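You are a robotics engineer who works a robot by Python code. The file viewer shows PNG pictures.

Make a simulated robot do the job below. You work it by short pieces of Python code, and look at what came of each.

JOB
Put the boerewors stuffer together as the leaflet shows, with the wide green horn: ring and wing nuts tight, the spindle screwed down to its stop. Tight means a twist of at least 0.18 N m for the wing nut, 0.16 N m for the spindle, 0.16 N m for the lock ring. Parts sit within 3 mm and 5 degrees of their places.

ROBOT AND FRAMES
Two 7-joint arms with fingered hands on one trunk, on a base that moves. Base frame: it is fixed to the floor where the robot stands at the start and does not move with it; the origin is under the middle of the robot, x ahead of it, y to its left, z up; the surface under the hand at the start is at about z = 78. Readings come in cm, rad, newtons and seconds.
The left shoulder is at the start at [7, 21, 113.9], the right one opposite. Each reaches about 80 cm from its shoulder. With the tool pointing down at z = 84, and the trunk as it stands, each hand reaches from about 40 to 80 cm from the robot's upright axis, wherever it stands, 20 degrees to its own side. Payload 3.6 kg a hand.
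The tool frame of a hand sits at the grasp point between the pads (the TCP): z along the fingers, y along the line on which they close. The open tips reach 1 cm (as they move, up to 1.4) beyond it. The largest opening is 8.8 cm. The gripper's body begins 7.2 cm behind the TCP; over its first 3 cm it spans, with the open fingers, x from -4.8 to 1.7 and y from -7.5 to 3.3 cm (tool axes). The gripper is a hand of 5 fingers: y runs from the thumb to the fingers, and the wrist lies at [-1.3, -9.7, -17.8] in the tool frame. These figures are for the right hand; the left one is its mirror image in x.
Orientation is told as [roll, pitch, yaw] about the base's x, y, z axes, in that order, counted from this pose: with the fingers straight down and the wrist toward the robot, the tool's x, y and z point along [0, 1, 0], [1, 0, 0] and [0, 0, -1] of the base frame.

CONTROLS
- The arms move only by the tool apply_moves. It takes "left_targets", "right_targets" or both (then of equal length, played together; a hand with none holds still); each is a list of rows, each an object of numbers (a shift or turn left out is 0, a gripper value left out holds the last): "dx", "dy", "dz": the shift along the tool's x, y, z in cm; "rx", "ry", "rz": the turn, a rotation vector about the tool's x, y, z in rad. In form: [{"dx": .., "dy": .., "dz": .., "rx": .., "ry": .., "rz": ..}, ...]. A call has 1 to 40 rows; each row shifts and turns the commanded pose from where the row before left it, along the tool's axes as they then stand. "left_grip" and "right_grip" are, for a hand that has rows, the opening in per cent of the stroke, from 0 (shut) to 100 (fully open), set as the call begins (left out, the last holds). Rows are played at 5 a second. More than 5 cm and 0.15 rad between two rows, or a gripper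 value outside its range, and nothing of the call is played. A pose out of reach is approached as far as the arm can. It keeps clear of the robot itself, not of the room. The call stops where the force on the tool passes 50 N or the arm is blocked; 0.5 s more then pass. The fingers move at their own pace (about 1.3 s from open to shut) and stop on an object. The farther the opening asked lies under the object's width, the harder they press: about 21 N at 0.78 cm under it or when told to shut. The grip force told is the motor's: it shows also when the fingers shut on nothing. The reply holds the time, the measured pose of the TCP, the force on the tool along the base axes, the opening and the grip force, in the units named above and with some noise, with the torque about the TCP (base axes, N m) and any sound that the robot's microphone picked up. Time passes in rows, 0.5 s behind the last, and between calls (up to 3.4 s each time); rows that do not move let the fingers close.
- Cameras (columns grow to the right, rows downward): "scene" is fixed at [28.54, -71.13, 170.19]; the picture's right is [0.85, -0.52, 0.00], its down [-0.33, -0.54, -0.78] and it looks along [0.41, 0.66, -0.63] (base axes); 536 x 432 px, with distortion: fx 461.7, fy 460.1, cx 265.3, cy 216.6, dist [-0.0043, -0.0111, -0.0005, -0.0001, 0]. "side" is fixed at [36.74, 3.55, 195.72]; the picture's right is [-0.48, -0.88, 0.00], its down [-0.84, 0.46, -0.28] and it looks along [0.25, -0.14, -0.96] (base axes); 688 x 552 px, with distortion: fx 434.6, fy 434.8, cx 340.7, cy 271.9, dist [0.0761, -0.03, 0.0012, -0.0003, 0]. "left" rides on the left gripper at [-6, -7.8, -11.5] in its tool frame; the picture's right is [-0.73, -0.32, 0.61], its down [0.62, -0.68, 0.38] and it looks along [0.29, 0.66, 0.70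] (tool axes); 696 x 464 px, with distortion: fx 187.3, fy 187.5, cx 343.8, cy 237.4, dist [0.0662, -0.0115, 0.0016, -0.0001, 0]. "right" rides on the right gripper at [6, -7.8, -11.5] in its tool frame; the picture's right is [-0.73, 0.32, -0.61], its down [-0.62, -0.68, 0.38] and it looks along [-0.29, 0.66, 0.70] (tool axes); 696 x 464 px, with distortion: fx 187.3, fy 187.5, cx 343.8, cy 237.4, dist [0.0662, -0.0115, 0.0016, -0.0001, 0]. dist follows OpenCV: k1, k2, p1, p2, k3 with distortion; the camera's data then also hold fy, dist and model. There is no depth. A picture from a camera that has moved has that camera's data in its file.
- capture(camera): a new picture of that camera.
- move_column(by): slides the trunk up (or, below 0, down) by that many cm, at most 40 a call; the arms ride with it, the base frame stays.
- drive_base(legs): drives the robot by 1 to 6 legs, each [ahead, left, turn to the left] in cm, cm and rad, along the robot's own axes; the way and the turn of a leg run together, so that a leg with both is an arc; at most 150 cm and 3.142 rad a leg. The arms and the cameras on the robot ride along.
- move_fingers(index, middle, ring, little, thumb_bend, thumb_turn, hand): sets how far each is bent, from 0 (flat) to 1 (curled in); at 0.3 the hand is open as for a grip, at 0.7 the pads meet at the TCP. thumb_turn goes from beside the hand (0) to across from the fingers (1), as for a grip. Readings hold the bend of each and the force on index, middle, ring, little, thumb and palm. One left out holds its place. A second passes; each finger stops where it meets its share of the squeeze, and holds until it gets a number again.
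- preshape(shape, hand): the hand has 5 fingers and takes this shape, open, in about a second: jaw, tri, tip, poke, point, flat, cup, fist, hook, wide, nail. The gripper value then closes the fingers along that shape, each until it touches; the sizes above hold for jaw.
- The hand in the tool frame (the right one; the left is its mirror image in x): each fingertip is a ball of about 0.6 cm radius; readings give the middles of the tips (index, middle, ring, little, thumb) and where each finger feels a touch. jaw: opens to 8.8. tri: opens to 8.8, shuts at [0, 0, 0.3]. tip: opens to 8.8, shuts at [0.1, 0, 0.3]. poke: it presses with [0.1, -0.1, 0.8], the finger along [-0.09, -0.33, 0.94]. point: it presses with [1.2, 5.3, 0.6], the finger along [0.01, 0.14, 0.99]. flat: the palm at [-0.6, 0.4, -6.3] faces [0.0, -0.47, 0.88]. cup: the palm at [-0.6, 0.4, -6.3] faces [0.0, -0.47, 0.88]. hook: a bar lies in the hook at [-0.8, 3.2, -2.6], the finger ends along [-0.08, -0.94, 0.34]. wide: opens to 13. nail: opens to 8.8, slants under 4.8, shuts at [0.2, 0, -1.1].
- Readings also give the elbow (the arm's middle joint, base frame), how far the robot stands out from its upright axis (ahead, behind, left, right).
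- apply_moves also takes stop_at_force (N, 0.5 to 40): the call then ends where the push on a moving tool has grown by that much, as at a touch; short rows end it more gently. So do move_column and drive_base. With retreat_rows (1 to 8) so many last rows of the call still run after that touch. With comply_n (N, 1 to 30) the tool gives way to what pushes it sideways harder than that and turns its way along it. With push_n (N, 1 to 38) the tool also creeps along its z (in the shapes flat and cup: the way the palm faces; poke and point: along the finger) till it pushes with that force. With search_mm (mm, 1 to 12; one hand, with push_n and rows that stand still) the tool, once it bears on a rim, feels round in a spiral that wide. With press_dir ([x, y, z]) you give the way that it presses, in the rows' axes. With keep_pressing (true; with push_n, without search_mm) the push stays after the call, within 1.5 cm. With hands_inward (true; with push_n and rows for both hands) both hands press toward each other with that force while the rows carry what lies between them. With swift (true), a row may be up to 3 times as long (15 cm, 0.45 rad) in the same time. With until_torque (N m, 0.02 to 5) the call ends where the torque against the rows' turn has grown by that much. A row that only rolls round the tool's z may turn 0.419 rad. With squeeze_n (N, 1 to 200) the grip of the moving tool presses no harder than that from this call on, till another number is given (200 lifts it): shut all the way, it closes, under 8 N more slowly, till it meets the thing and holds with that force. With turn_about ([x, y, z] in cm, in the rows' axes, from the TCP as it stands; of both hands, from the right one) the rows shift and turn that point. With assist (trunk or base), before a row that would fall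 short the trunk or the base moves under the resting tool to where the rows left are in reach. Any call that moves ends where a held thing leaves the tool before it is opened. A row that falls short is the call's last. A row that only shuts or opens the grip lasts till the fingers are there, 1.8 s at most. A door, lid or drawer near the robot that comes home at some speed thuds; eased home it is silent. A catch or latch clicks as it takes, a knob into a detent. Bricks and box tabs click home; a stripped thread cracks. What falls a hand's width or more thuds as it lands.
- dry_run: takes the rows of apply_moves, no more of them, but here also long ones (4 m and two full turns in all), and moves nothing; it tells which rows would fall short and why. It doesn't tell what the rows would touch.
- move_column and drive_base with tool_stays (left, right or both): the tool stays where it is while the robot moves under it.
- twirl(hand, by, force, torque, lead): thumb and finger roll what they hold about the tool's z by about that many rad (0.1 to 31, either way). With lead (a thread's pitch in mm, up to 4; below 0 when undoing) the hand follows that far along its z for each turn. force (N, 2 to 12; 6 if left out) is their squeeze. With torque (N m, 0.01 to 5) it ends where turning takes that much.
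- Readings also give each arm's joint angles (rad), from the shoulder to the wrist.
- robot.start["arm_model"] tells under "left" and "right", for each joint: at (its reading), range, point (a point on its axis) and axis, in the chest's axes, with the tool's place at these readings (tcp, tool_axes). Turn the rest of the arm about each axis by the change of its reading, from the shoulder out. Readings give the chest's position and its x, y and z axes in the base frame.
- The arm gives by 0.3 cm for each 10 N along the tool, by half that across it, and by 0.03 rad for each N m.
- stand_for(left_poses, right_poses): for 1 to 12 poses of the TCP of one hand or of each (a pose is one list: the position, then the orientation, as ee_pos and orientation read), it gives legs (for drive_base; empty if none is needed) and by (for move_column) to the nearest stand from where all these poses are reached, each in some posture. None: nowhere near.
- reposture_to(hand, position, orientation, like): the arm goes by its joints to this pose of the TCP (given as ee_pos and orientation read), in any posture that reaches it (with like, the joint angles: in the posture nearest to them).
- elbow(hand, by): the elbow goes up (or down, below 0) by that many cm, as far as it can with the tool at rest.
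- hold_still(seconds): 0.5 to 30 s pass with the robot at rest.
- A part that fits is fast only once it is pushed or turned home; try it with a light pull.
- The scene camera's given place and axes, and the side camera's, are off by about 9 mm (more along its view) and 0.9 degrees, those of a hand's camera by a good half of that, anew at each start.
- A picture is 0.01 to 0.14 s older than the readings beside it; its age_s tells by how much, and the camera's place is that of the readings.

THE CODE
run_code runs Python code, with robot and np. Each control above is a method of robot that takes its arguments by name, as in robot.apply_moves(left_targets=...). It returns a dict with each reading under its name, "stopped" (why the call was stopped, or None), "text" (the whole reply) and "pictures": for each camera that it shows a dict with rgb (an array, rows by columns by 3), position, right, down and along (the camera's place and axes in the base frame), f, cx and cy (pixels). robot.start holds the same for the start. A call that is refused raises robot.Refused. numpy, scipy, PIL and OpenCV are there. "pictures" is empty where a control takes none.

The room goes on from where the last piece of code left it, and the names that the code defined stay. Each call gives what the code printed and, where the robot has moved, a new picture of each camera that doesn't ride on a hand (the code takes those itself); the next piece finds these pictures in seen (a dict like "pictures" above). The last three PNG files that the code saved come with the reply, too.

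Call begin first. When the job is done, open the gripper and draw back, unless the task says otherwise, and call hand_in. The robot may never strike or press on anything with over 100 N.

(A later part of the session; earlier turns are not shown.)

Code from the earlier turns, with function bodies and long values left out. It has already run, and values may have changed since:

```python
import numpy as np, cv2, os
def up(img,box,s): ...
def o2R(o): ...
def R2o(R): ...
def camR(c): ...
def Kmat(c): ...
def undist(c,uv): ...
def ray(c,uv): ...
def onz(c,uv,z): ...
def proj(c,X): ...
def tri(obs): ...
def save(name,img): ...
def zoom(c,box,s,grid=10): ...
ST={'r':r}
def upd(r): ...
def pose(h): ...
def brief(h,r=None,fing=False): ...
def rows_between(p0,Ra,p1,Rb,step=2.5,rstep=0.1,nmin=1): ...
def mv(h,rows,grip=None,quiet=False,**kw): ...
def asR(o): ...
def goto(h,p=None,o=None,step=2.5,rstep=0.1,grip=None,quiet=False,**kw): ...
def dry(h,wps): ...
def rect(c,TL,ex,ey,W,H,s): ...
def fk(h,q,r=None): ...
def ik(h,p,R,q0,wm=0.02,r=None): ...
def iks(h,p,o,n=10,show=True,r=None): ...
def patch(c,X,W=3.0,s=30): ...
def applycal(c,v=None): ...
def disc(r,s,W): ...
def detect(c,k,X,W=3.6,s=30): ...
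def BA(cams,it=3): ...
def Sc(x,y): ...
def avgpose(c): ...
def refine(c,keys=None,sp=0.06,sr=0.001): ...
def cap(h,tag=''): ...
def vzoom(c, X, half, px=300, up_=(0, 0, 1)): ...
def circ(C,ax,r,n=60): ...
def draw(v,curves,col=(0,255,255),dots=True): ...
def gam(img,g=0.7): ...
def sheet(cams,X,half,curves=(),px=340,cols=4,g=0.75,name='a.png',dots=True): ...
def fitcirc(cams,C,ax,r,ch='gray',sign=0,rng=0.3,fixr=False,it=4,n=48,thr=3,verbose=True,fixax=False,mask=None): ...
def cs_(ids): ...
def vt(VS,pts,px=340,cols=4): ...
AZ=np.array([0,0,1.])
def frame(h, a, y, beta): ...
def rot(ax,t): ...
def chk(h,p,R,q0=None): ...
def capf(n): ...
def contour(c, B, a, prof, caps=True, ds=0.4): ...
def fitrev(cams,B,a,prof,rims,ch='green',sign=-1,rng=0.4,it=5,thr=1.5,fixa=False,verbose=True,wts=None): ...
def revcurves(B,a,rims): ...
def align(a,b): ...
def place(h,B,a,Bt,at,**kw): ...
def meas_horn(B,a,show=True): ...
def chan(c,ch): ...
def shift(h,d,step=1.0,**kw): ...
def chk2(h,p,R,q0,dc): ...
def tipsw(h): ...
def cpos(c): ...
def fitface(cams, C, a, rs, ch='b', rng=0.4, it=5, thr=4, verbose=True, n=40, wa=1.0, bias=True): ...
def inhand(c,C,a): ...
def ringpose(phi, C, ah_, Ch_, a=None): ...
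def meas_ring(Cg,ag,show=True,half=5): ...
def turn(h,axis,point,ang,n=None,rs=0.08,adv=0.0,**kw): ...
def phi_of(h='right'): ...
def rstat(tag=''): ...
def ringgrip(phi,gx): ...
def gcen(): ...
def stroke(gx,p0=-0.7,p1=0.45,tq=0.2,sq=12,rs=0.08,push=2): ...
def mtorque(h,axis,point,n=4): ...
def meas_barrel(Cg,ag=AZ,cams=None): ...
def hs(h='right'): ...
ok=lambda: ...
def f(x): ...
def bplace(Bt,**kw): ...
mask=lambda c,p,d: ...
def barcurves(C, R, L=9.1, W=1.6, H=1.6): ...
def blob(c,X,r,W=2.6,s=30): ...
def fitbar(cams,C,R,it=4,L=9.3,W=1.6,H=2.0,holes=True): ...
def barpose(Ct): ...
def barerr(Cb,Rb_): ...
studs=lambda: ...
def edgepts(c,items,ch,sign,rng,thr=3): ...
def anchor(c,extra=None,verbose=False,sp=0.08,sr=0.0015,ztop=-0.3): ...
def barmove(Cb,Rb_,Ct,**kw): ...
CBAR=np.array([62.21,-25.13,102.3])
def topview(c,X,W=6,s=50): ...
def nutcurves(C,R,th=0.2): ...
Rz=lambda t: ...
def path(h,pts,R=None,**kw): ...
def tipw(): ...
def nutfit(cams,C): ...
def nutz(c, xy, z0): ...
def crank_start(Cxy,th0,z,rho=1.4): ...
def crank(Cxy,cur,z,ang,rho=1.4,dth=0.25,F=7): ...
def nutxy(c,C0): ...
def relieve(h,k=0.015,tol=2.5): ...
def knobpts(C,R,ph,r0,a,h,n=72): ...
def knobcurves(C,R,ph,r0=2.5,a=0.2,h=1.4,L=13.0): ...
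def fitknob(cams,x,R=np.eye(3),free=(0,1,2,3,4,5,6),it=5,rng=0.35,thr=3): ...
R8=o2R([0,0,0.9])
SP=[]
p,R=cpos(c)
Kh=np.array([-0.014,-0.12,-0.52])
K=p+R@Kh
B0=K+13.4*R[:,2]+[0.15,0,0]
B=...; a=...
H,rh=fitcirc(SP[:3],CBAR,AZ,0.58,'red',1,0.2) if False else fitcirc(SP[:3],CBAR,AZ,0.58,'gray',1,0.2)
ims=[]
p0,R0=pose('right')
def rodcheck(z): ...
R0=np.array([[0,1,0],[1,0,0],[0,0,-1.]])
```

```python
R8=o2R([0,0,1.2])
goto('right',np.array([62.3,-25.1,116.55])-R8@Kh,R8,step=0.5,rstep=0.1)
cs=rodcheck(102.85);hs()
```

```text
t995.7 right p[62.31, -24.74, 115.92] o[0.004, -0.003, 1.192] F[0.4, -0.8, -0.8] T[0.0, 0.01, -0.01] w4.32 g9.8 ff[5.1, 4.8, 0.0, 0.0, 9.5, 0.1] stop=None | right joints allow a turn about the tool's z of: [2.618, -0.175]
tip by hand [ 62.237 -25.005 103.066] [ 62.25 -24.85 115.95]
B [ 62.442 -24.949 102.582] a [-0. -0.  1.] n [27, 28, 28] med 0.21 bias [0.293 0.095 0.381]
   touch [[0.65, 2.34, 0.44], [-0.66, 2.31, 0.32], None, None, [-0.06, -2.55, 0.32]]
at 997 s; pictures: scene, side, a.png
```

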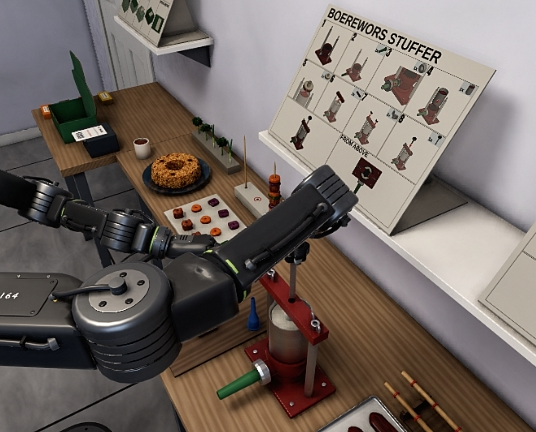

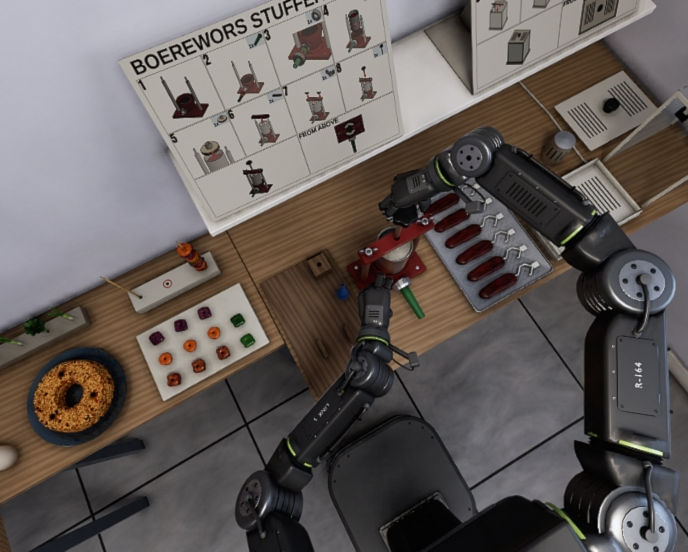

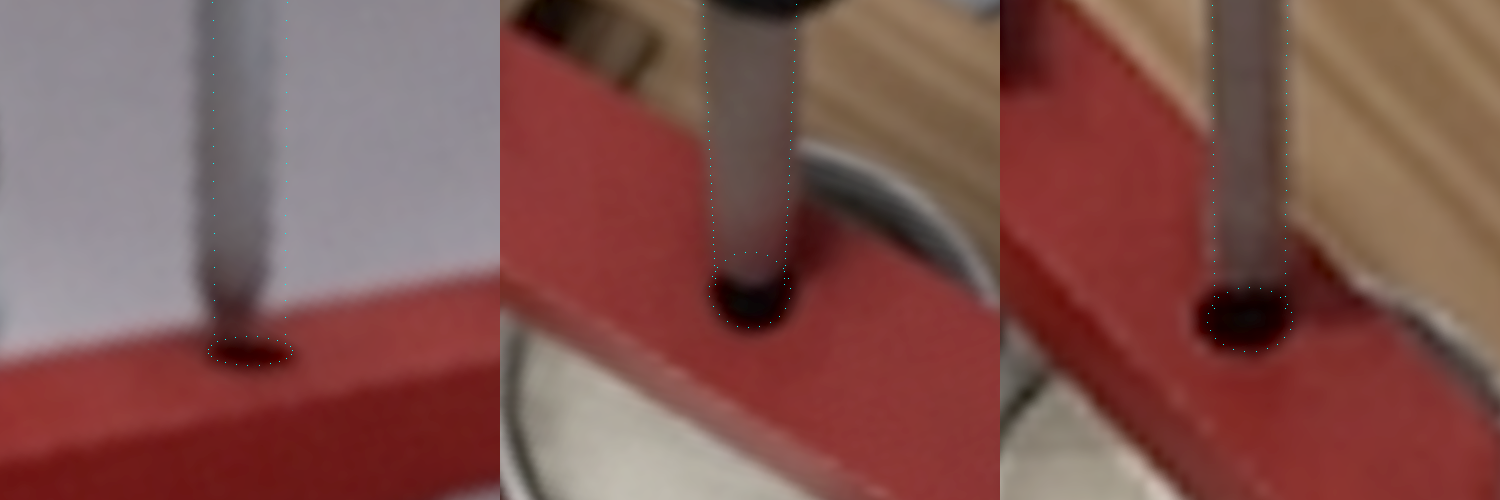

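```python
pp=pose('right')[0]
goto('right',pp+[-0.13,-0.2,-0.3],R8,step=0.5,stop_at_force=3)
pp2=pp+[-0.13,-0.2,0]
r=goto('right',[pp2[0],pp2[1],113.6],R8,step=0.15,stop_at_force=3);hs()
print(mtorque('right',-AZ,pose('right')[0],2))
cs=rodcheck(102.3)
```

```text
t997.4 right p[62.01, -25.13, 115.85] o[0.0, 0.005, 1.193] F[0.0, -0.1, -1.1] T[0.01, 0.01, -0.01] w4.32 g9.8 ff[5.1, 4.7, 0.0, 0.0, 9.5, 0.0] stop=None | right joints allow a turn about the tool's z of: [2.618, -0.349]
t998.7 right p[62.2, -25.02, 115.49] o[0.002, 0.005, 1.191] F[2.0, 0.4, -1.6] T[0.02, -0.02, -0.03] w4.32 g9.8 ff[5.1, 5.7, 0.1, 0.1, 9.6, 0.1] stop=stopped in row 4 (right hand): the force on the tool changed by as much as was asked; the commanded pose now lies on the row's line, as far along as the tool got | right joints allow a turn about the tool's z of: [2.618, -0.349] / stopped in row 4 (right hand): the force on the tool changed by as much as was asked; the commanded pose now lies on the row's line, as far along as the tool got
   touch [[0.61, 2.44, 0.37], [-0.61, 2.37, 0.27], None, None, [0.03, -2.5, 0.31]]
(np.float64(-0.0450015), array([ 1.975,  0.015, -1.41 ]), array([-0.035,  0.   , -0.045]))
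tip by hand [ 62.168 -25.217 102.498] [ 62.19 -25.01 115.5 ]
B [ 62.24  -25.078 102.153] a [0. 0. 1.] n [27, 28, 27] med 0.26 bias [ 0.337 -0.024  0.412]
at 1001 s; pictures: scene, side, a.png
```

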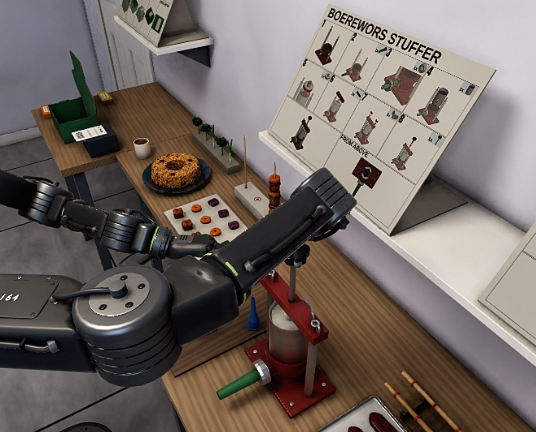

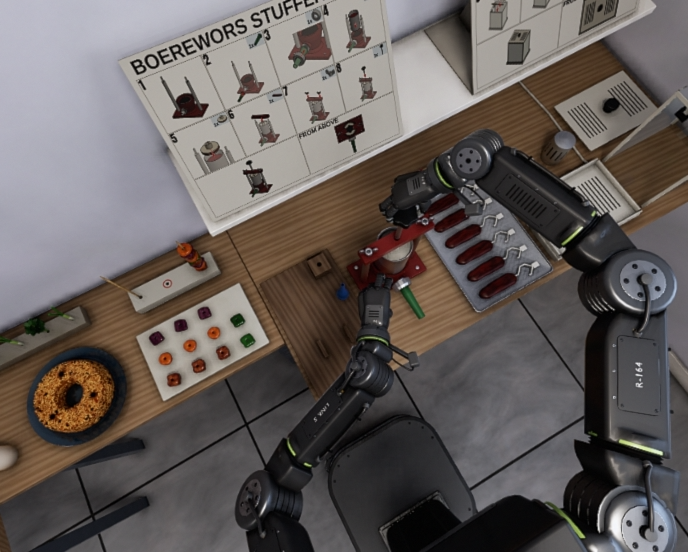

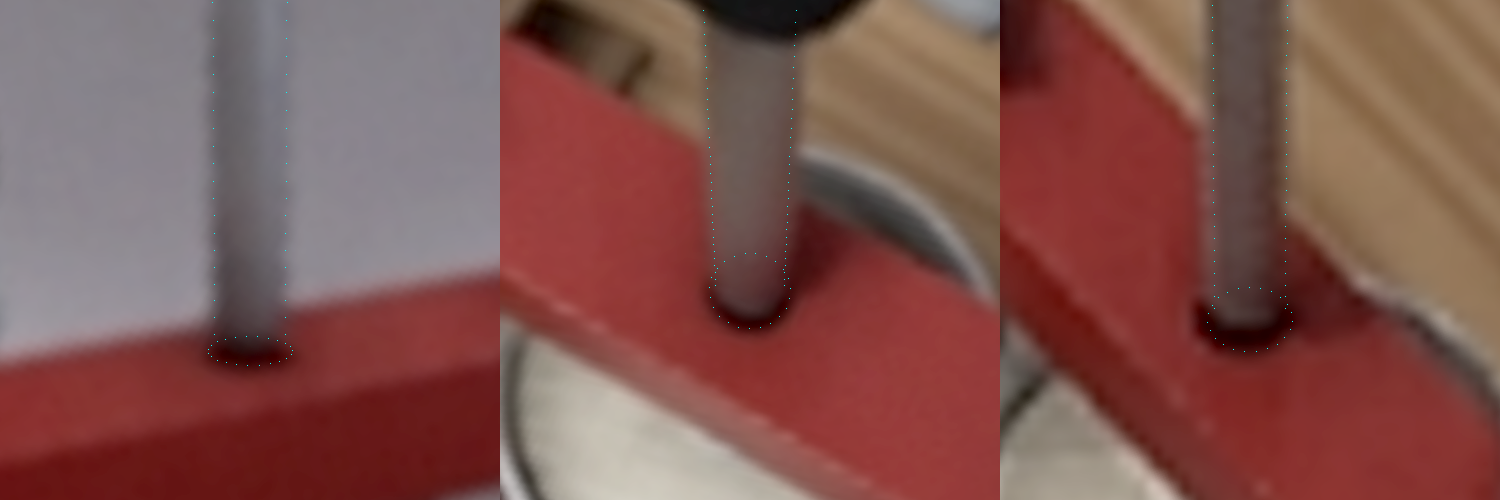

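```python
pp=pose('right')[0]
r=goto('right',[pp[0]+0.08,pp[1],113.6],R8,step=0.12,stop_at_force=4);hs()
print(mtorque('right',-AZ,pose('right')[0],2))
cs=rodcheck(102.3)
```

```text
t1002.0 right p[62.18, -25.02, 115.53] o[0.001, 0.007, 1.201] F[2.2, -0.1, 0.3] T[0.0, 0.04, -0.01] w4.3 g10.7 ff[5.1, 4.8, 0.1, 0.0, 9.4, 0.0] stop=stopped in row 4 (right hand): the force on the tool changed by as much as was asked; the commanded pose now lies on the row's line, as far along as the tool got | right joints allow a turn about the tool's z of: [2.618, -0.349] / stopped in row 4 (right hand): the force on the tool changed by as much as was asked; the commanded pose now lies on the row's line, as far along as the tool got
   touch [[0.61, 2.43, 0.39], [-0.71, 2.41, 0.43], None, None, [-0.02, -2.58, 0.35]]
(np.float64(0.005116000000000018), array([1.16 , 0.58 , 0.785]), array([-0.06 ,  0.01 ,  0.005]))
tip by hand [ 62.136 -25.224 102.514] [ 62.18 -25.03 115.52]
B [ 62.231 -25.126 102.22 ] a [ 0. -0.  1.] n [28, 28, 27] med 0.25 bias [0.308 0.46  0.4  ]
at 1004 s; pictures: scene, side, a.png
```

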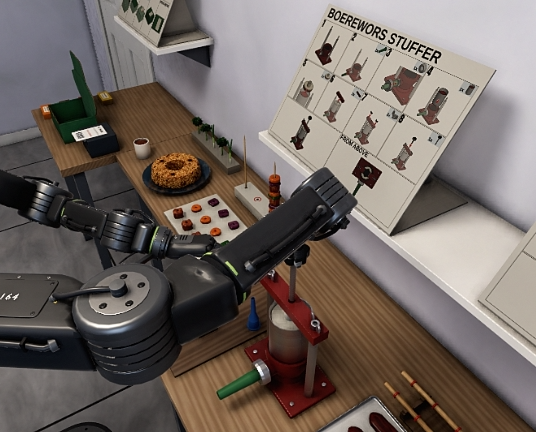

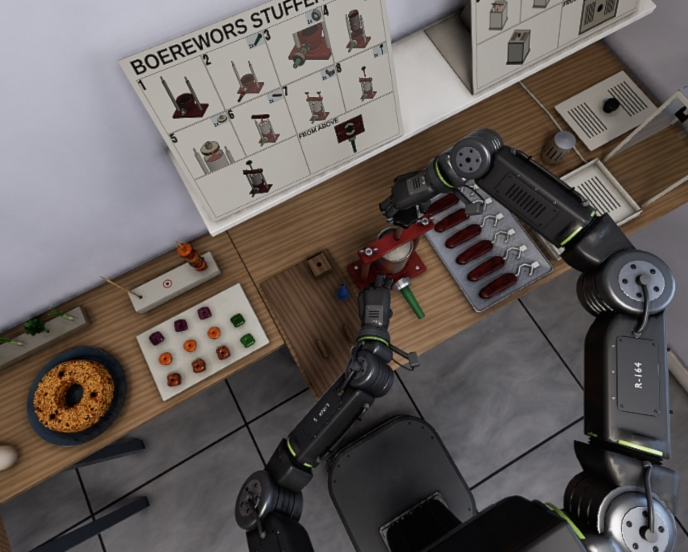

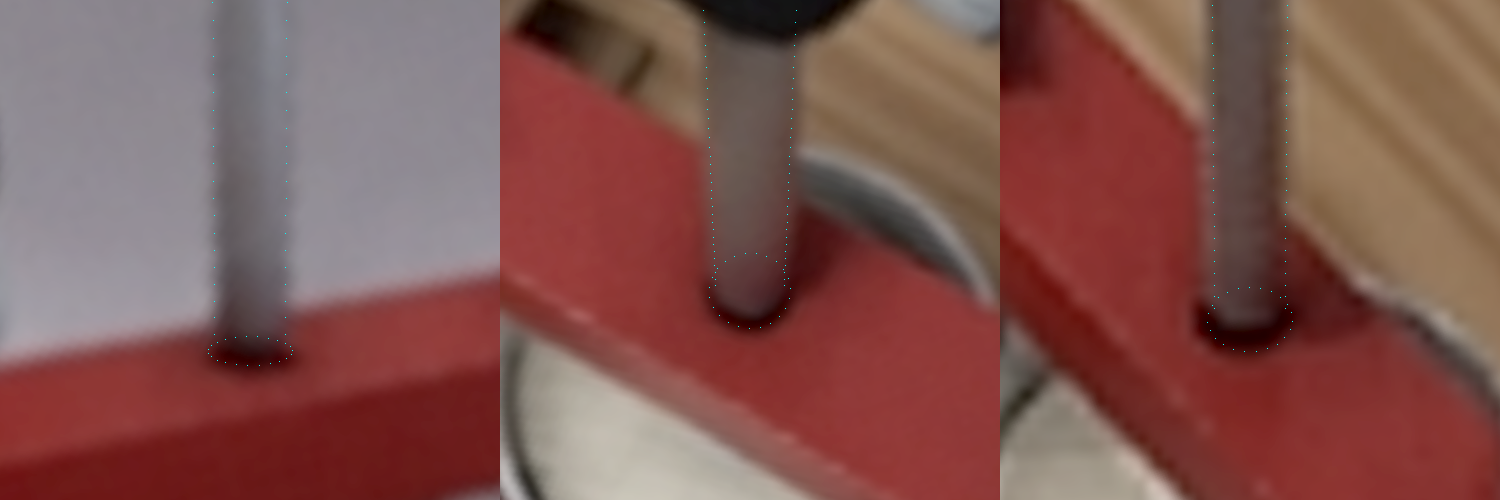

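```python
p,R=pose('right');Sx=p+R@Kh+[0.03,0,0];print(Sx)
r=turn('right',-AZ,Sx,2.4,rs=0.08,push_n=3,until_torque=0.12);hs()
print(mtorque('right',-AZ,Sx,2))
r=shift('right',[0,0,0.6],step=0.12,stop_at_force=6);hs()
print(mtorque('right',-AZ,Sx,2))
cs=rodcheck(102.0)
```

```text
[ 62.181 -25.144 116.041]
t1010.7 right p[62.27, -25.22, 115.2] o[0.009, 0.008, -1.197] F[0.4, 1.0, 1.7] T[0.03, 0.0, 0.04] w4.36 g9.6 ff[5.5, 4.3, 0.1, 0.0, 10.3, 0.0] stop=None | right joints allow a turn about the tool's z of: [0.175, -2.618]
   touch [[0.63, 2.37, 0.46], [-0.59, 2.33, 0.27], None, None, [-0.08, -2.61, 0.28]]
(np.float64(0.030576396190544638), array([0.14 , 0.665, 2.1  ]), array([ 0.025, -0.01 ,  0.03 ]))
t1013.4 right p[62.25, -25.28, 115.28] o[0.005, 0.008, -1.198] F[-0.3, 0.2, -2.2] T[-0.02, 0.0, -0.02] w4.26 g10.0 ff[5.3, 4.5, 0.0, 0.0, 9.3, 0.1] stop=stopped in row 5 (right hand): the force on the tool changed by as much as was asked; the commanded pose now lies on the row's line, as far along as the tool got | right joints allow a turn about the tool's z of: [0.175, -2.618] / stopped in row 5 (right hand): the force on the tool changed by as much as was asked; the commanded pose now lies on the row's line, as far along as the tool got
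   touch [[0.63, 2.25, 0.36], [-0.58, 2.3, 0.47], None, None, [-0.03, -2.55, 0.28]]
(np.float64(-0.024952979600121855), array([-0.075,  0.255, -1.71 ]), array([-0.035, -0.035, -0.025]))
tip by hand [ 62.353 -25.184 102.187] [ 62.23 -25.28 115.25]
B [ 62.29  -25.051 101.962] a [ 0. -0.  1.] n [28, 28, 27] med 0.18 bias [0.319 0.996 0.341]
at 1015 s; pictures: scene, side, a.png
```

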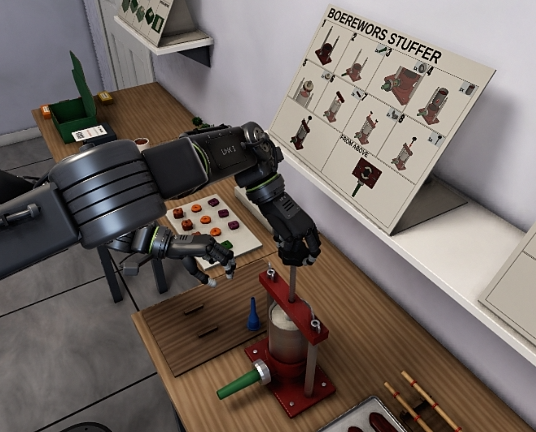

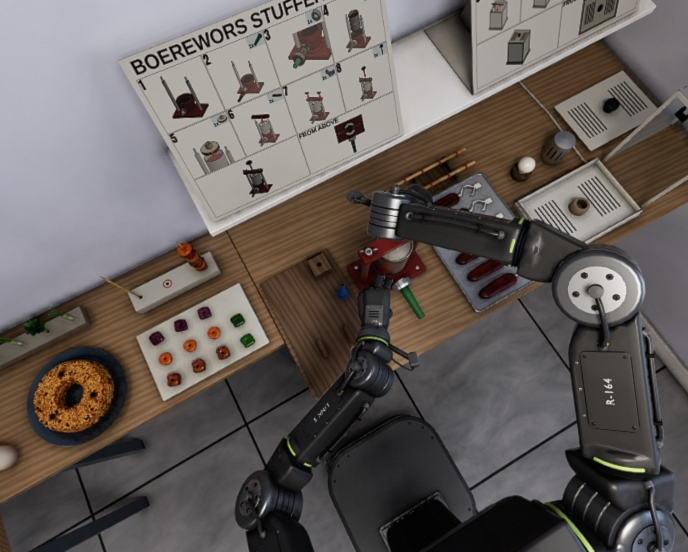

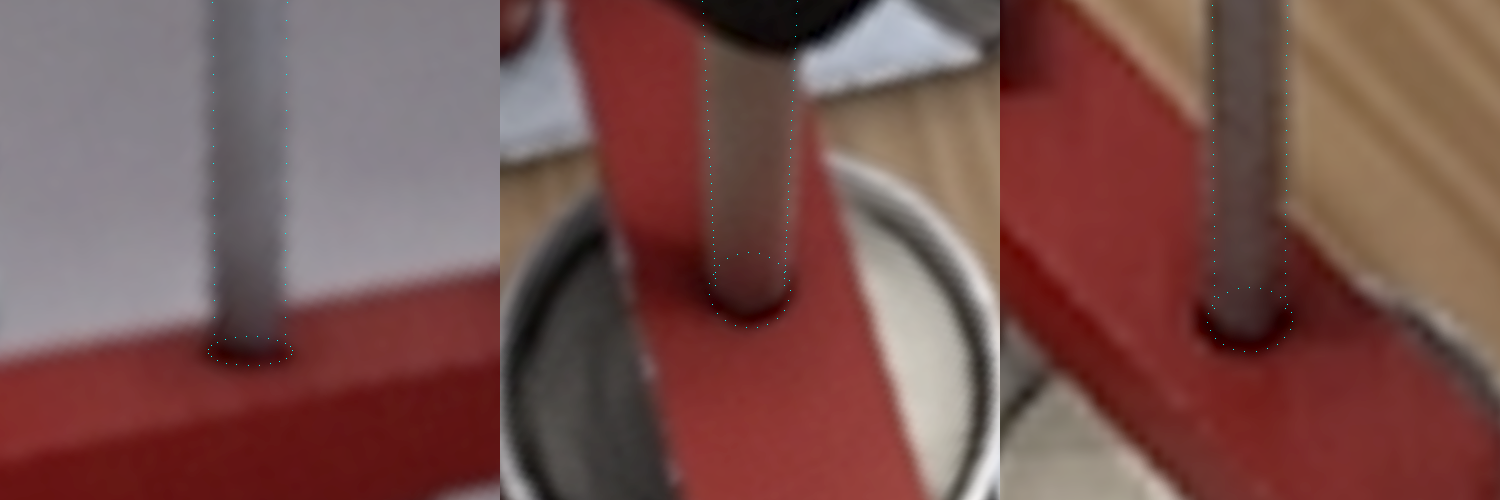

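```python
r=shift('right',[0,0,0.4],step=0.1,stop_at_force=3);hs()
print(mtorque('right',-AZ,Sx,2),pose('right')[0])
r=shift('right',[0,0,-0.12],step=0.12);hs()
print(mtorque('right',-AZ,Sx,2))
```

```text
t1016.7 right p[62.23, -25.28, 115.26] o[0.006, 0.006, -1.197] F[-0.5, 0.6, -2.1] T[-0.08, -0.07, 0.0] w4.26 g9.3 ff[5.5, 4.6, 0.0, 0.1, 9.7, 0.0] stop=stopped in row 4 (right hand): the force on the tool changed by as much as was asked; the commanded pose now lies on the row's line, as far along as the tool got | right joints allow a turn about the tool's z of: [0.175, -2.618] / stopped in row 4 (right hand): the force on the tool changed by as much as was asked; the commanded pose now lies on the row's line, as far along as the tool got
   touch [[0.55, 2.26, 0.36], [-0.61, 2.32, 0.37], None, None, [0.08, -2.58, 0.28]]
(np.float64(0.019619268009697644), array([-0.815,  1.665, -2.87 ]), array([-0.075, -0.025,  0.02 ])) [ 62.24 -25.31 115.27]
t1018.3 right p[62.26, -25.3, 115.25] o[0.006, 0.006, -1.197] F[-1.0, 1.7, -1.7] T[-0.05, -0.07, 0.06] w4.3 g10.0 ff[4.8, 4.2, 0.1, 0.0, 10.0, 0.1] stop=None | right joints allow a turn about the tool's z of: [0.175, -2.618]
   touch [[0.64, 2.33, 0.36], [-0.57, 2.34, 0.36], None, None, [0.07, -2.64, 0.31]]
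(np.float64(-0.0007440546273527972), array([-1.11 ,  1.015, -1.095]), array([-0.02 , -0.025,  0.   ]))
at 1019 s; pictures: scene, side
```

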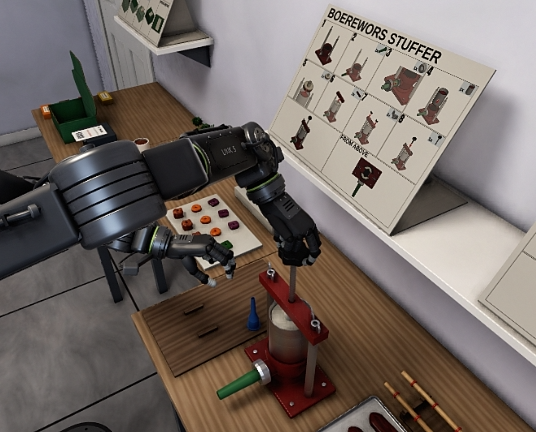

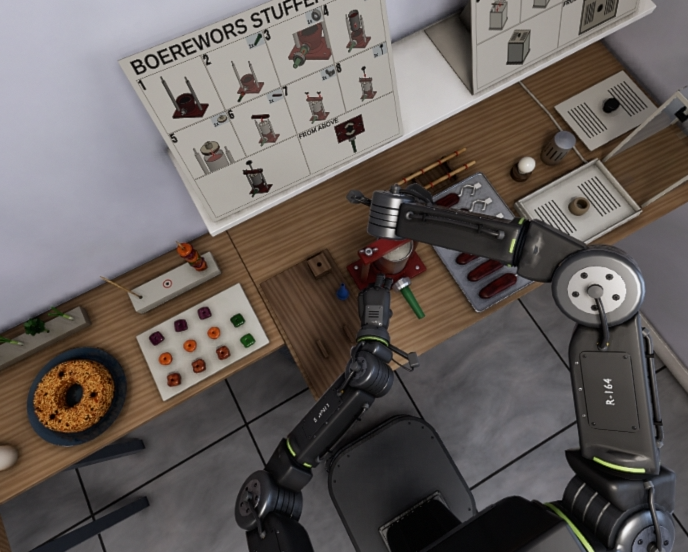

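```python
r=mv('right',[dict(dz=0)]*4,grip=62);hs()
r=upd(robot.hold_still(seconds=1.0));brief('right');hs()
cs=rodcheck(102.0)
r=mv('right',[dict(dz=0)]*3,grip=76);hs()
c=cap('right');anchor(c,verbose=True)
yaw=ST['r']['right_orientation'][2]
x=fitknob([c,cs[0]],[62.27,-25.1,115.75,yaw+np.pi/6,2.479,0.191,1.495],free=(0,1,2,3));print(inhand(c,x[:3],AZ))
sheet([c,cs[0]],x[:3],5,knobcurves(x[:3],np.eye(3),*x[3:]),px=500,cols=2,name='b.png')
```

```text
t1021.2 right p[62.27, -25.29, 115.21] o[0.006, 0.007, -1.197] F[0.16, 0.24, -0.23] T[-0.02, -0.01, 0.01] w5.47 g0.0 ff[0.0, 0.0, 0.1, 0.0, 0.1, 0.0] stop=None | right joints allow a turn about the tool's z of: [0.175, -2.618]
   touch None
t1022.2 right p[62.27, -25.29, 115.21] o[0.006, 0.007, -1.197] F[-0.52, 0.15, -0.15] T[0.02, 0.01, 0.0] w5.47 g0.0 ff[0.1, 0.0, 0.1, 0.0, 0.1, 0.0] stop=None
   touch None
tip by hand [ 62.321 -25.295 102.026] [ 62.27 -25.29 115.21]
B [ 62.322 -25.07  102.031] a [ 0. -0.  1.] n [28, 28, 27] med 0.15 bias [0.284 0.88  0.253]
t1024.2 right p[62.27, -25.29, 115.21] o[0.006, 0.007, -1.197] F[-0.07, -0.15, -0.08] T[-0.01, 0.05, 0.02] w6.77 g0.1 ff[0.0, 0.1, 0.1, 0.1, 0.0, 0.0] stop=None | right joints allow a turn about the tool's z of: [0.175, -2.618]
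   touch None
205 1 80 [0.032 0.156 0.278 0.    0.003 0.022] med 0.74
knob [ 62.116 -25.051 115.545  -0.698   2.479   0.191   1.495] n [44, 51] med 0.24
(array([ 0.128, -0.376, -0.52 ]), array([ 0.018, -0.   , -1.   ]))
at 1025 s; pictures: scene, side, a.png, b.png
```

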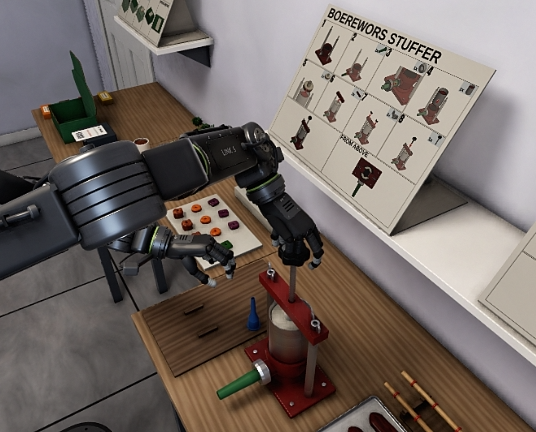

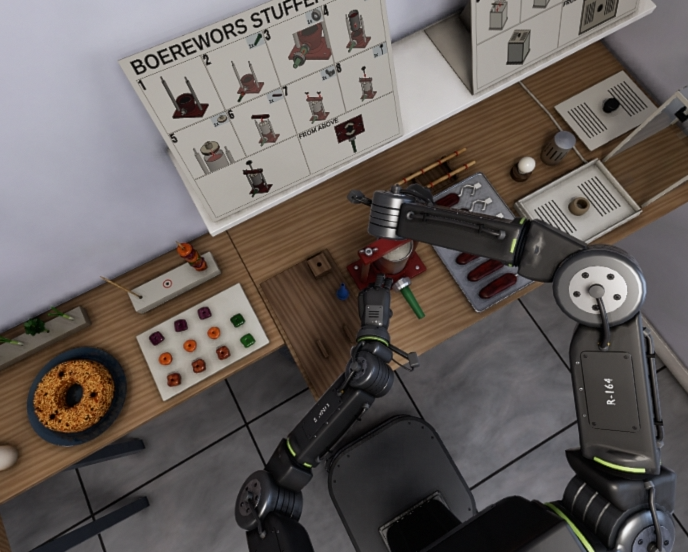

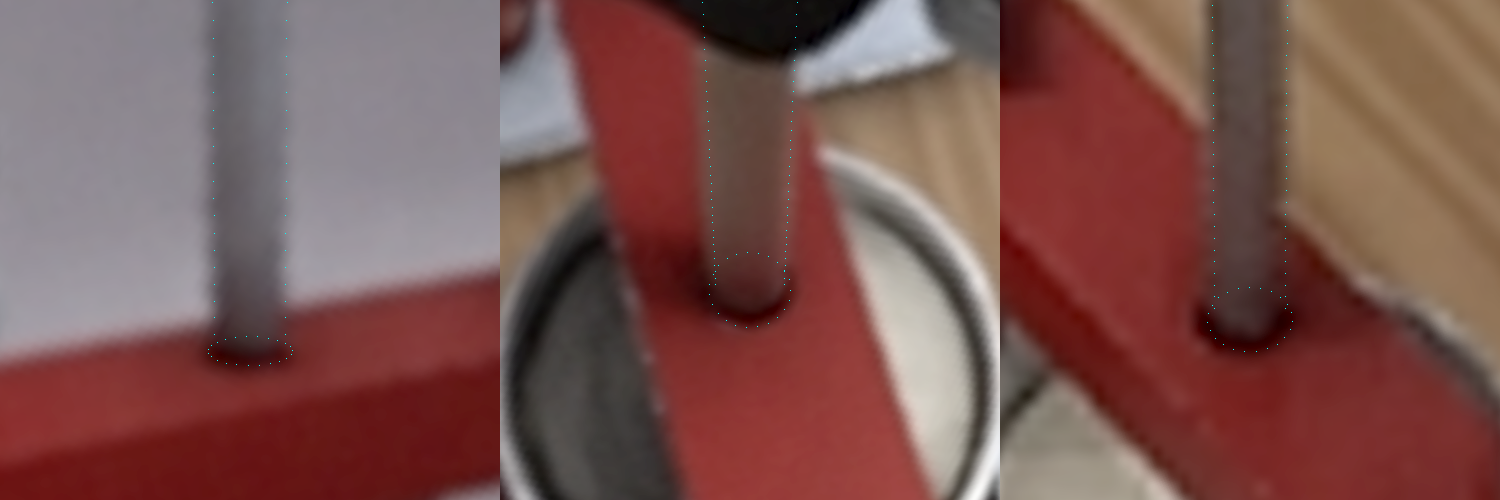

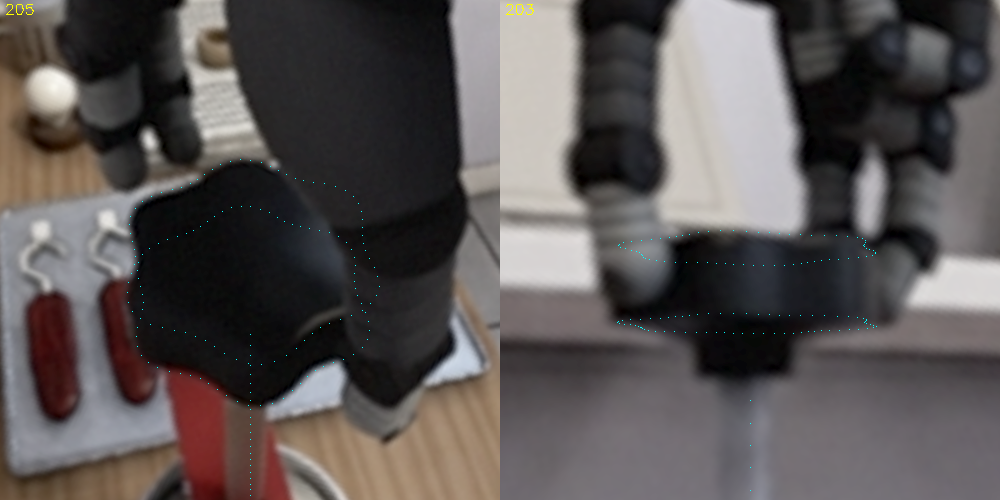

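```python
AXY=np.array([62.25,-25.1]);KZ={'z':115.21,'yaw':-1.197,'n':0}
def regrip(yaw,z,sq=10):
    Rg=o2R([0,0,yaw]);tg=np.r_[AXY,z]-Rg@np.array([0,-0.14,0])
    r=goto('right',tg,Rg,step=1.0,rstep=0.14,quiet=True,until_torque=0.15)
    if r['stopped']: brief('right');return r
    r=mv('right',[dict(dz=0)]*5,grip=0,squeeze_n=sq,quiet=True)
    return r
def stroke(ang=2.094,ut=0.11):
    y=KZ['yaw']
    while y+np.pi/3<1.15: y+=np.pi/3
    r=regrip(y,KZ['z'])
    if r['stopped']: return r
    F=r.get('right_mean force');ff=r['right_finger forces'];w=r['right_grip_width']
    relieve('right',0.012,2.5)
    p,R=pose('right');Sx=p+R@np.array([0,-0.14,0])
    r=turn('right',-AZ,Sx,ang,rs=0.1,push_n=2,until_torque=ut,quiet=True)
    t=mtorque('right',-AZ,Sx,1);p=pose('right')[0];KZ['z']=p[2];KZ['yaw']=ST['r']['right_orientation'][2];KZ['n']+=1
    print(KZ['n'],'grip F',F,'w',w,ff[:2],ff[4],'| end p',p,'yaw %.2f'%KZ['yaw'],'tq %.3f'%t[0],'F',t[1],'touch z',[None if a is None else a[2] for a in ST['r']['right_touch']],r['stopped'],[l for l in r['text'].split('\n') if 'sound' in l or 'heard' in l])
    return r
def release():
    return mv('right',[dict(dz=0)]*3,grip=74,quiet=True)
for i in range(3):
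    r=stroke()
    if r['stopped']: break
    release()
cl=cap('left');anchor(cl)
x=fitknob([cl],[AXY[0],AXY[1],KZ['z']+0.4,KZ['yaw']+np.pi/6,2.479,0.191,1.495],free=(2,3))
sheet([cl],x[:3]-[0,0,7],11,knobcurves(x[:3],np.eye(3),*x[3:]),px=600,cols=1)
```

```text
1 grip F [-0.01, -0.01, 0.15] w 4.34 [5.0, 4.8] 9.9 | end p [ 62.24 -25.12 115.02] yaw -1.20 tq 0.021 F [ 0.91 -1.09  0.74] touch z [0.33, 0.33, None, None, 0.32] None []
2 grip F [-0.23, 0.04, 0.08] w 4.38 [4.7, 4.8] 9.8 | end p [ 62.34 -25.26 114.88] yaw -1.20 tq 0.030 F [-2.07  1.19  0.14] touch z [0.34, 0.22, None, None, 0.23] None []
3 grip F [0.02, 0.1, 0.17] w 4.33 [4.8, 4.9] 9.6 | end p [ 62.22 -25.12 114.76] yaw -1.20 tq 0.031 F [-0.93  0.16  0.32] touch z [0.33, 0.29, None, None, 0.35] None []
knob [ 62.25  -25.1   114.973  -0.614   2.479   0.191   1.495] n [54] med 0.35
at 1063 s; pictures: scene, side, a.png
```

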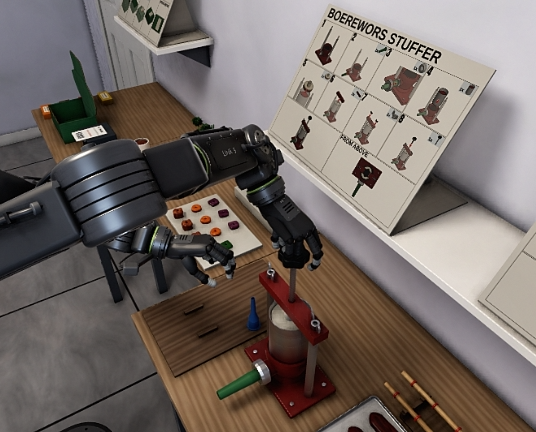

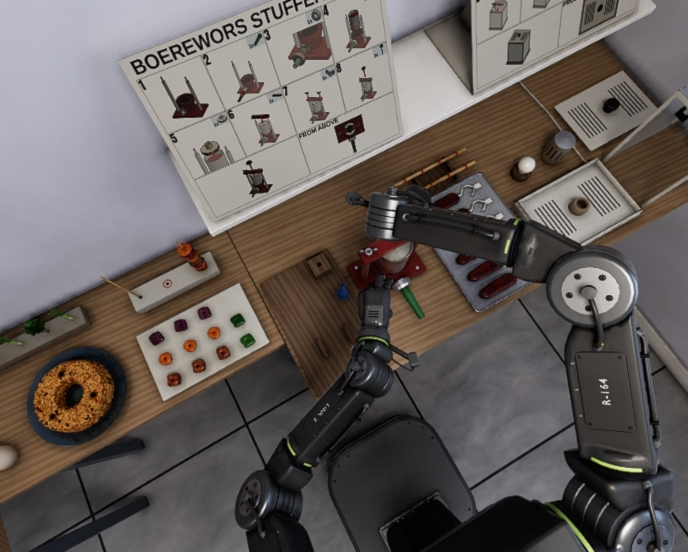

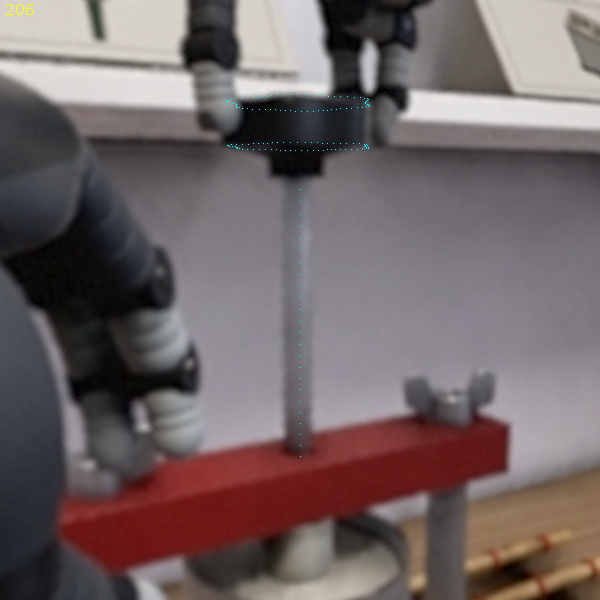

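```python
def track():
    cl=cap('left');anchor(cl)
    x=fitknob([cl],[AXY[0],AXY[1],KZ['z']+0.3,KZ['yaw']+np.pi/6,2.479,0.191,1.495],free=(2,3))
    return cl,x
KZ['z']=114.62
for k in range(3):
    for i in range(3):
        r=stroke()
        if r['stopped']: break
        release()
    if r['stopped']: break
    cl,x=track()
    if abs(x[2]-0.35-KZ['z'])<0.4: KZ['z']=x[2]-0.35
cl,x=track()
sheet([cl],x[:3]-[0,0,7],11,knobcurves(x[:3],np.eye(3),*x[3:]),px=600,cols=1)
```

```text
4 grip F [0.27, -0.29, 0.01] w 4.39 [4.2, 4.8] 10.0 | end p [ 62.15 -25.23 114.28] yaw -1.19 tq 0.028 F [-5.12  1.75  0.89] touch z [0.35, 0.32, None, None, 0.35] None []
5 grip F [0.07, -0.03, 0.02] w 4.38 [4.4, 4.9] 9.9 | end p [ 62.42 -25.27 114.17] yaw -1.19 tq 0.007 F [-2.57 -0.11  1.08] touch z [0.29, 0.4, None, None, 0.32] None []
6 grip F [0.0, -0.11, 0.01] w 4.39 [4.9, 4.6] 10.0 | end p [ 62.32 -25.13 114.02] yaw -1.19 tq 0.052 F [0.98 1.41 0.48] touch z [0.33, 0.42, None, None, 0.33] None []
knob [ 62.25  -25.1   114.377  -0.765   2.479   0.191   1.495] n [49] med 0.24
7 grip F [0.58, 0.45, -0.01] w 4.39 [5.0, 5.3] 9.3 | end p [ 62.34 -25.22 113.75] yaw -1.19 tq 0.030 F [-1.04  0.8   1.86] touch z [0.34, 0.3, None, None, 0.33] None []
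8 grip F [-0.08, -0.19, 0.22] w 4.49 [4.6, 4.2] 9.7 | end p [ 62.31 -25.15 113.48] yaw -1.20 tq 0.025 F [0.8  3.04 0.54] touch z [0.43, 0.33, None, None, 0.35] None []
9 grip F [-0.44, -0.28, 0.12] w 4.4 [4.9, 4.5] 10.0 | end p [ 62.24 -25.24 113.04] yaw -1.19 tq 0.045 F [ 0.54 -2.55  0.73] touch z [0.38, 0.39, None, None, 0.28] None []
knob [ 62.25  -25.1   113.756  -8.8     2.479   0.191   1.495] n [55] med 0.56
10 grip F [-0.3, -0.31, 0.0] w 4.33 [4.8, 4.3] 10.1 | end p [ 62.32 -25.19 113.22] yaw -1.20 tq 0.007 F [-2.66  0.61  0.26] touch z [0.27, 0.42, None, None, 0.3] None []
11 grip F [0.51, 0.23, 0.08] w 4.38 [5.6, 4.8] 9.7 | end p [ 62.26 -25.18 112.88] yaw -1.20 tq 0.020 F [-0.18  0.1   0.63] touch z [0.39, 0.29, None, None, 0.3] None []
12 grip F [0.37, 0.22, 0.13] w 4.43 [4.8, 4.8] 9.4 | end p [ 62.26 -25.15 112.58] yaw -1.19 tq 0.020 F [-0.98  1.66  2.05] touch z [0.38, 0.33, None, None, 0.26] None []
knob [ 62.25  -25.1   113.192  -1.136   2.479   0.191   1.495] n [35] med 0.35
knob [ 62.25  -25.1   113.205  -2.132   2.479   0.191   1.495] n [34] med 0.36
at 1183 s; pictures: scene, side, a.png
```

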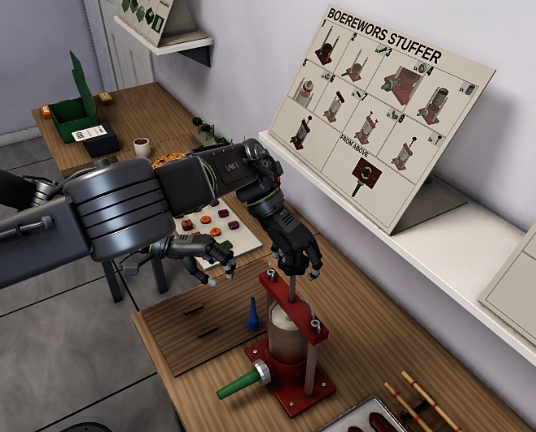

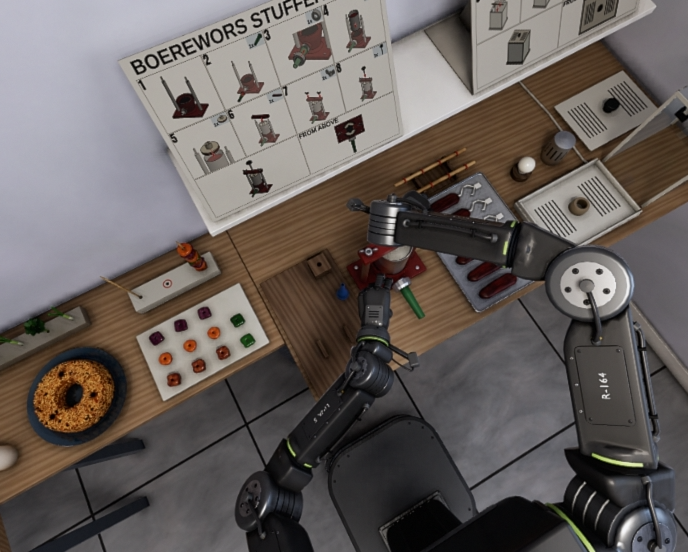

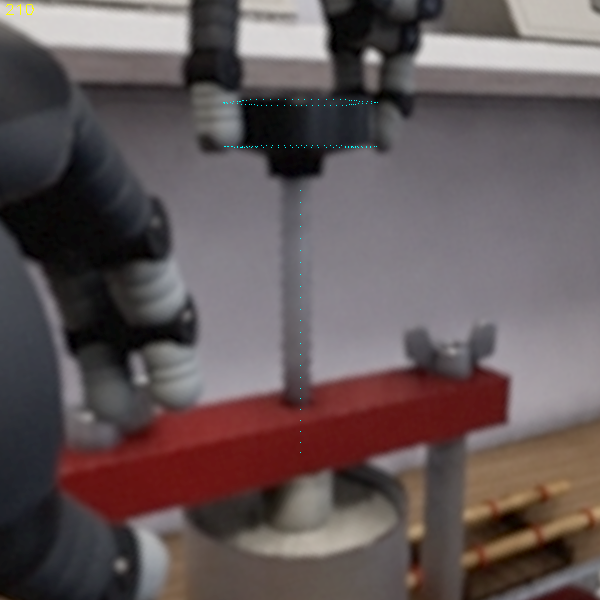

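```python
KZ['z']=112.8
for k in range(3):
    for i in range(3):
        r=stroke()
        if r['stopped']: break
        release()
    if r['stopped']: break
    cl,x=track()
    if abs(x[2]-0.4-KZ['z'])<0.5: KZ['z']=x[2]-0.4
cl,x=track()
sheet([cl],x[:3]-[0,0,7],11,knobcurves(x[:3],np.eye(3),*x[3:]),px=600,cols=1);brief('right',fing=True)
```

```text
13 grip F [0.03, -0.04, 0.15] w 4.24 [4.9, 4.8] 9.7 | end p [ 62.42 -24.99 112.76] yaw 0.12 tq 0.129 F [ 1.38 -1.38  0.29] touch z [0.42, 0.45, None, None, 0.34] stopped in row 9 (right hand): the torque grew by the amount asked; the commanded pose is now the measured one []
knob [ 62.25  -25.1   112.92   -0.061   2.479   0.191   1.495] n [29] med 0.54
t1192.1 right p[62.42, -24.99, 112.76] o[0.006, 0.002, 0.125] F[1.4, -1.22, 0.6] T[0.01, 0.0, 0.14] w4.21 g9.9 ff[5.7, 5.3, 0.0, 0.0, 9.5, 0.0] stop=None
   tips[[0.86, 2.67, 0.4], [-0.71, 2.6, 0.35], [-2.06, -0.28, -5.48], [-3.16, -0.52, -5.87], [-0.11, -3.15, 0.31]] bend[0.51, 0.52, 1.0, 1.0, 0.49, 1.0] q[1.89, 0.859, -2.044, 1.588, 1.351, -0.812, 0.744] elbow[28.47, -42.47, 136.94]
at 1192 s; pictures: scene, side, a.png
```

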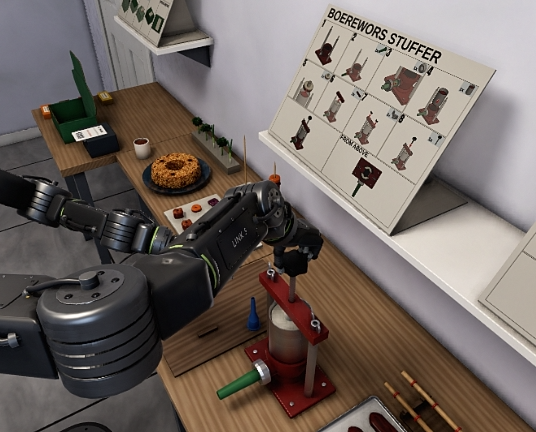

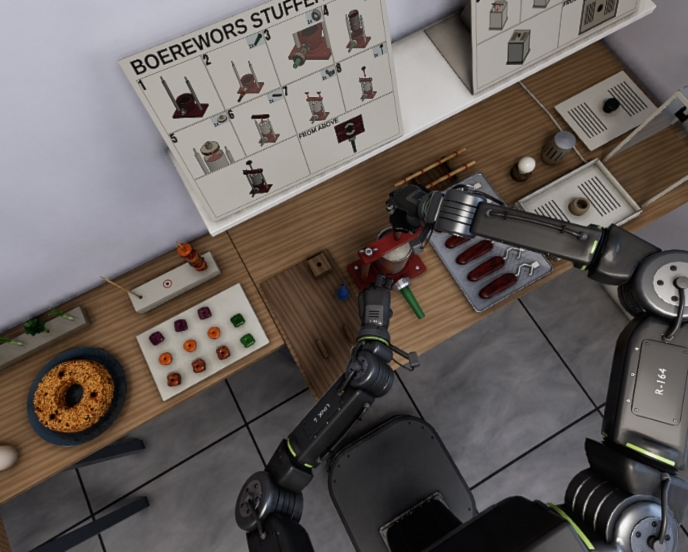

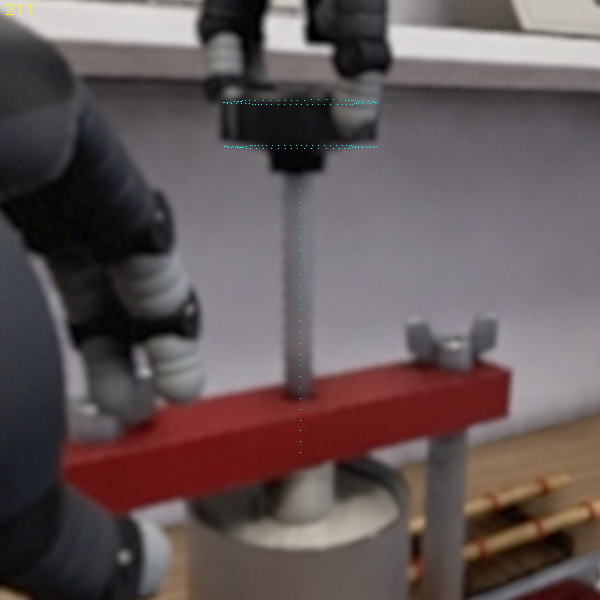

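```python
r=mv('right',[dict(dz=0)]*3,grip=0,squeeze_n=15);hs()
for i in range(10):
    relieve('right',0.012,2.5)
    p,R=pose('right');Sx=p+R@np.array([0,-0.2,0])
    r=turn('right',-AZ,Sx,0.08,rs=0.03,until_torque=0.15,quiet=True)
    t=mtorque('right',-AZ,Sx,2);s=ST['r']
    print('yaw %.3f tq %.3f'%(s['right_orientation'][2],t[0]),t[1],s['right_fingertips'][0],s['right_fingertips'][4],r['stopped'],[l for l in r['text'].split('\n') if not l.startswith(('left_','right_','clock','trunk','robot x','stands','chest','right joints'))])
    if t[0]>0.245: break
c=cap('right');anchor(c)
x=fitknob([c],[AXY[0],AXY[1],113.1,s['right_orientation'][2]+np.pi/6,2.479,0.191,1.495],free=(0,1,3));KANG=x[3]
sheet([c],x[:3],5,knobcurves(x[:3],np.eye(3),*x[3:]),px=500,cols=1)
```

```text
t1192.9 right p[62.41, -24.97, 112.75] o[0.006, 0.003, 0.127] F[1.18, -1.15, 0.49] T[0.0, -0.02, 0.18] w4.21 g14.8 ff[7.6, 6.8, 0.0, 0.1, 13.6, 0.0] stop=None | right joints allow a turn about the tool's z of: [1.571, -1.396]
   touch [[0.53, 2.21, 0.34], [-0.63, 2.23, 0.43], None, None, [0.04, -2.7, 0.32]]
yaw 0.054 tq 0.248 [ 1.36  -0.885  0.355] [0.71, 2.54, 0.29] [0.07, -3.12, 0.32] None []
knob [ 62.393 -25.043 113.1     0.802   2.479   0.191   1.495] n [43] med 0.36
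at 1195 s; pictures: scene, side, a.png
```

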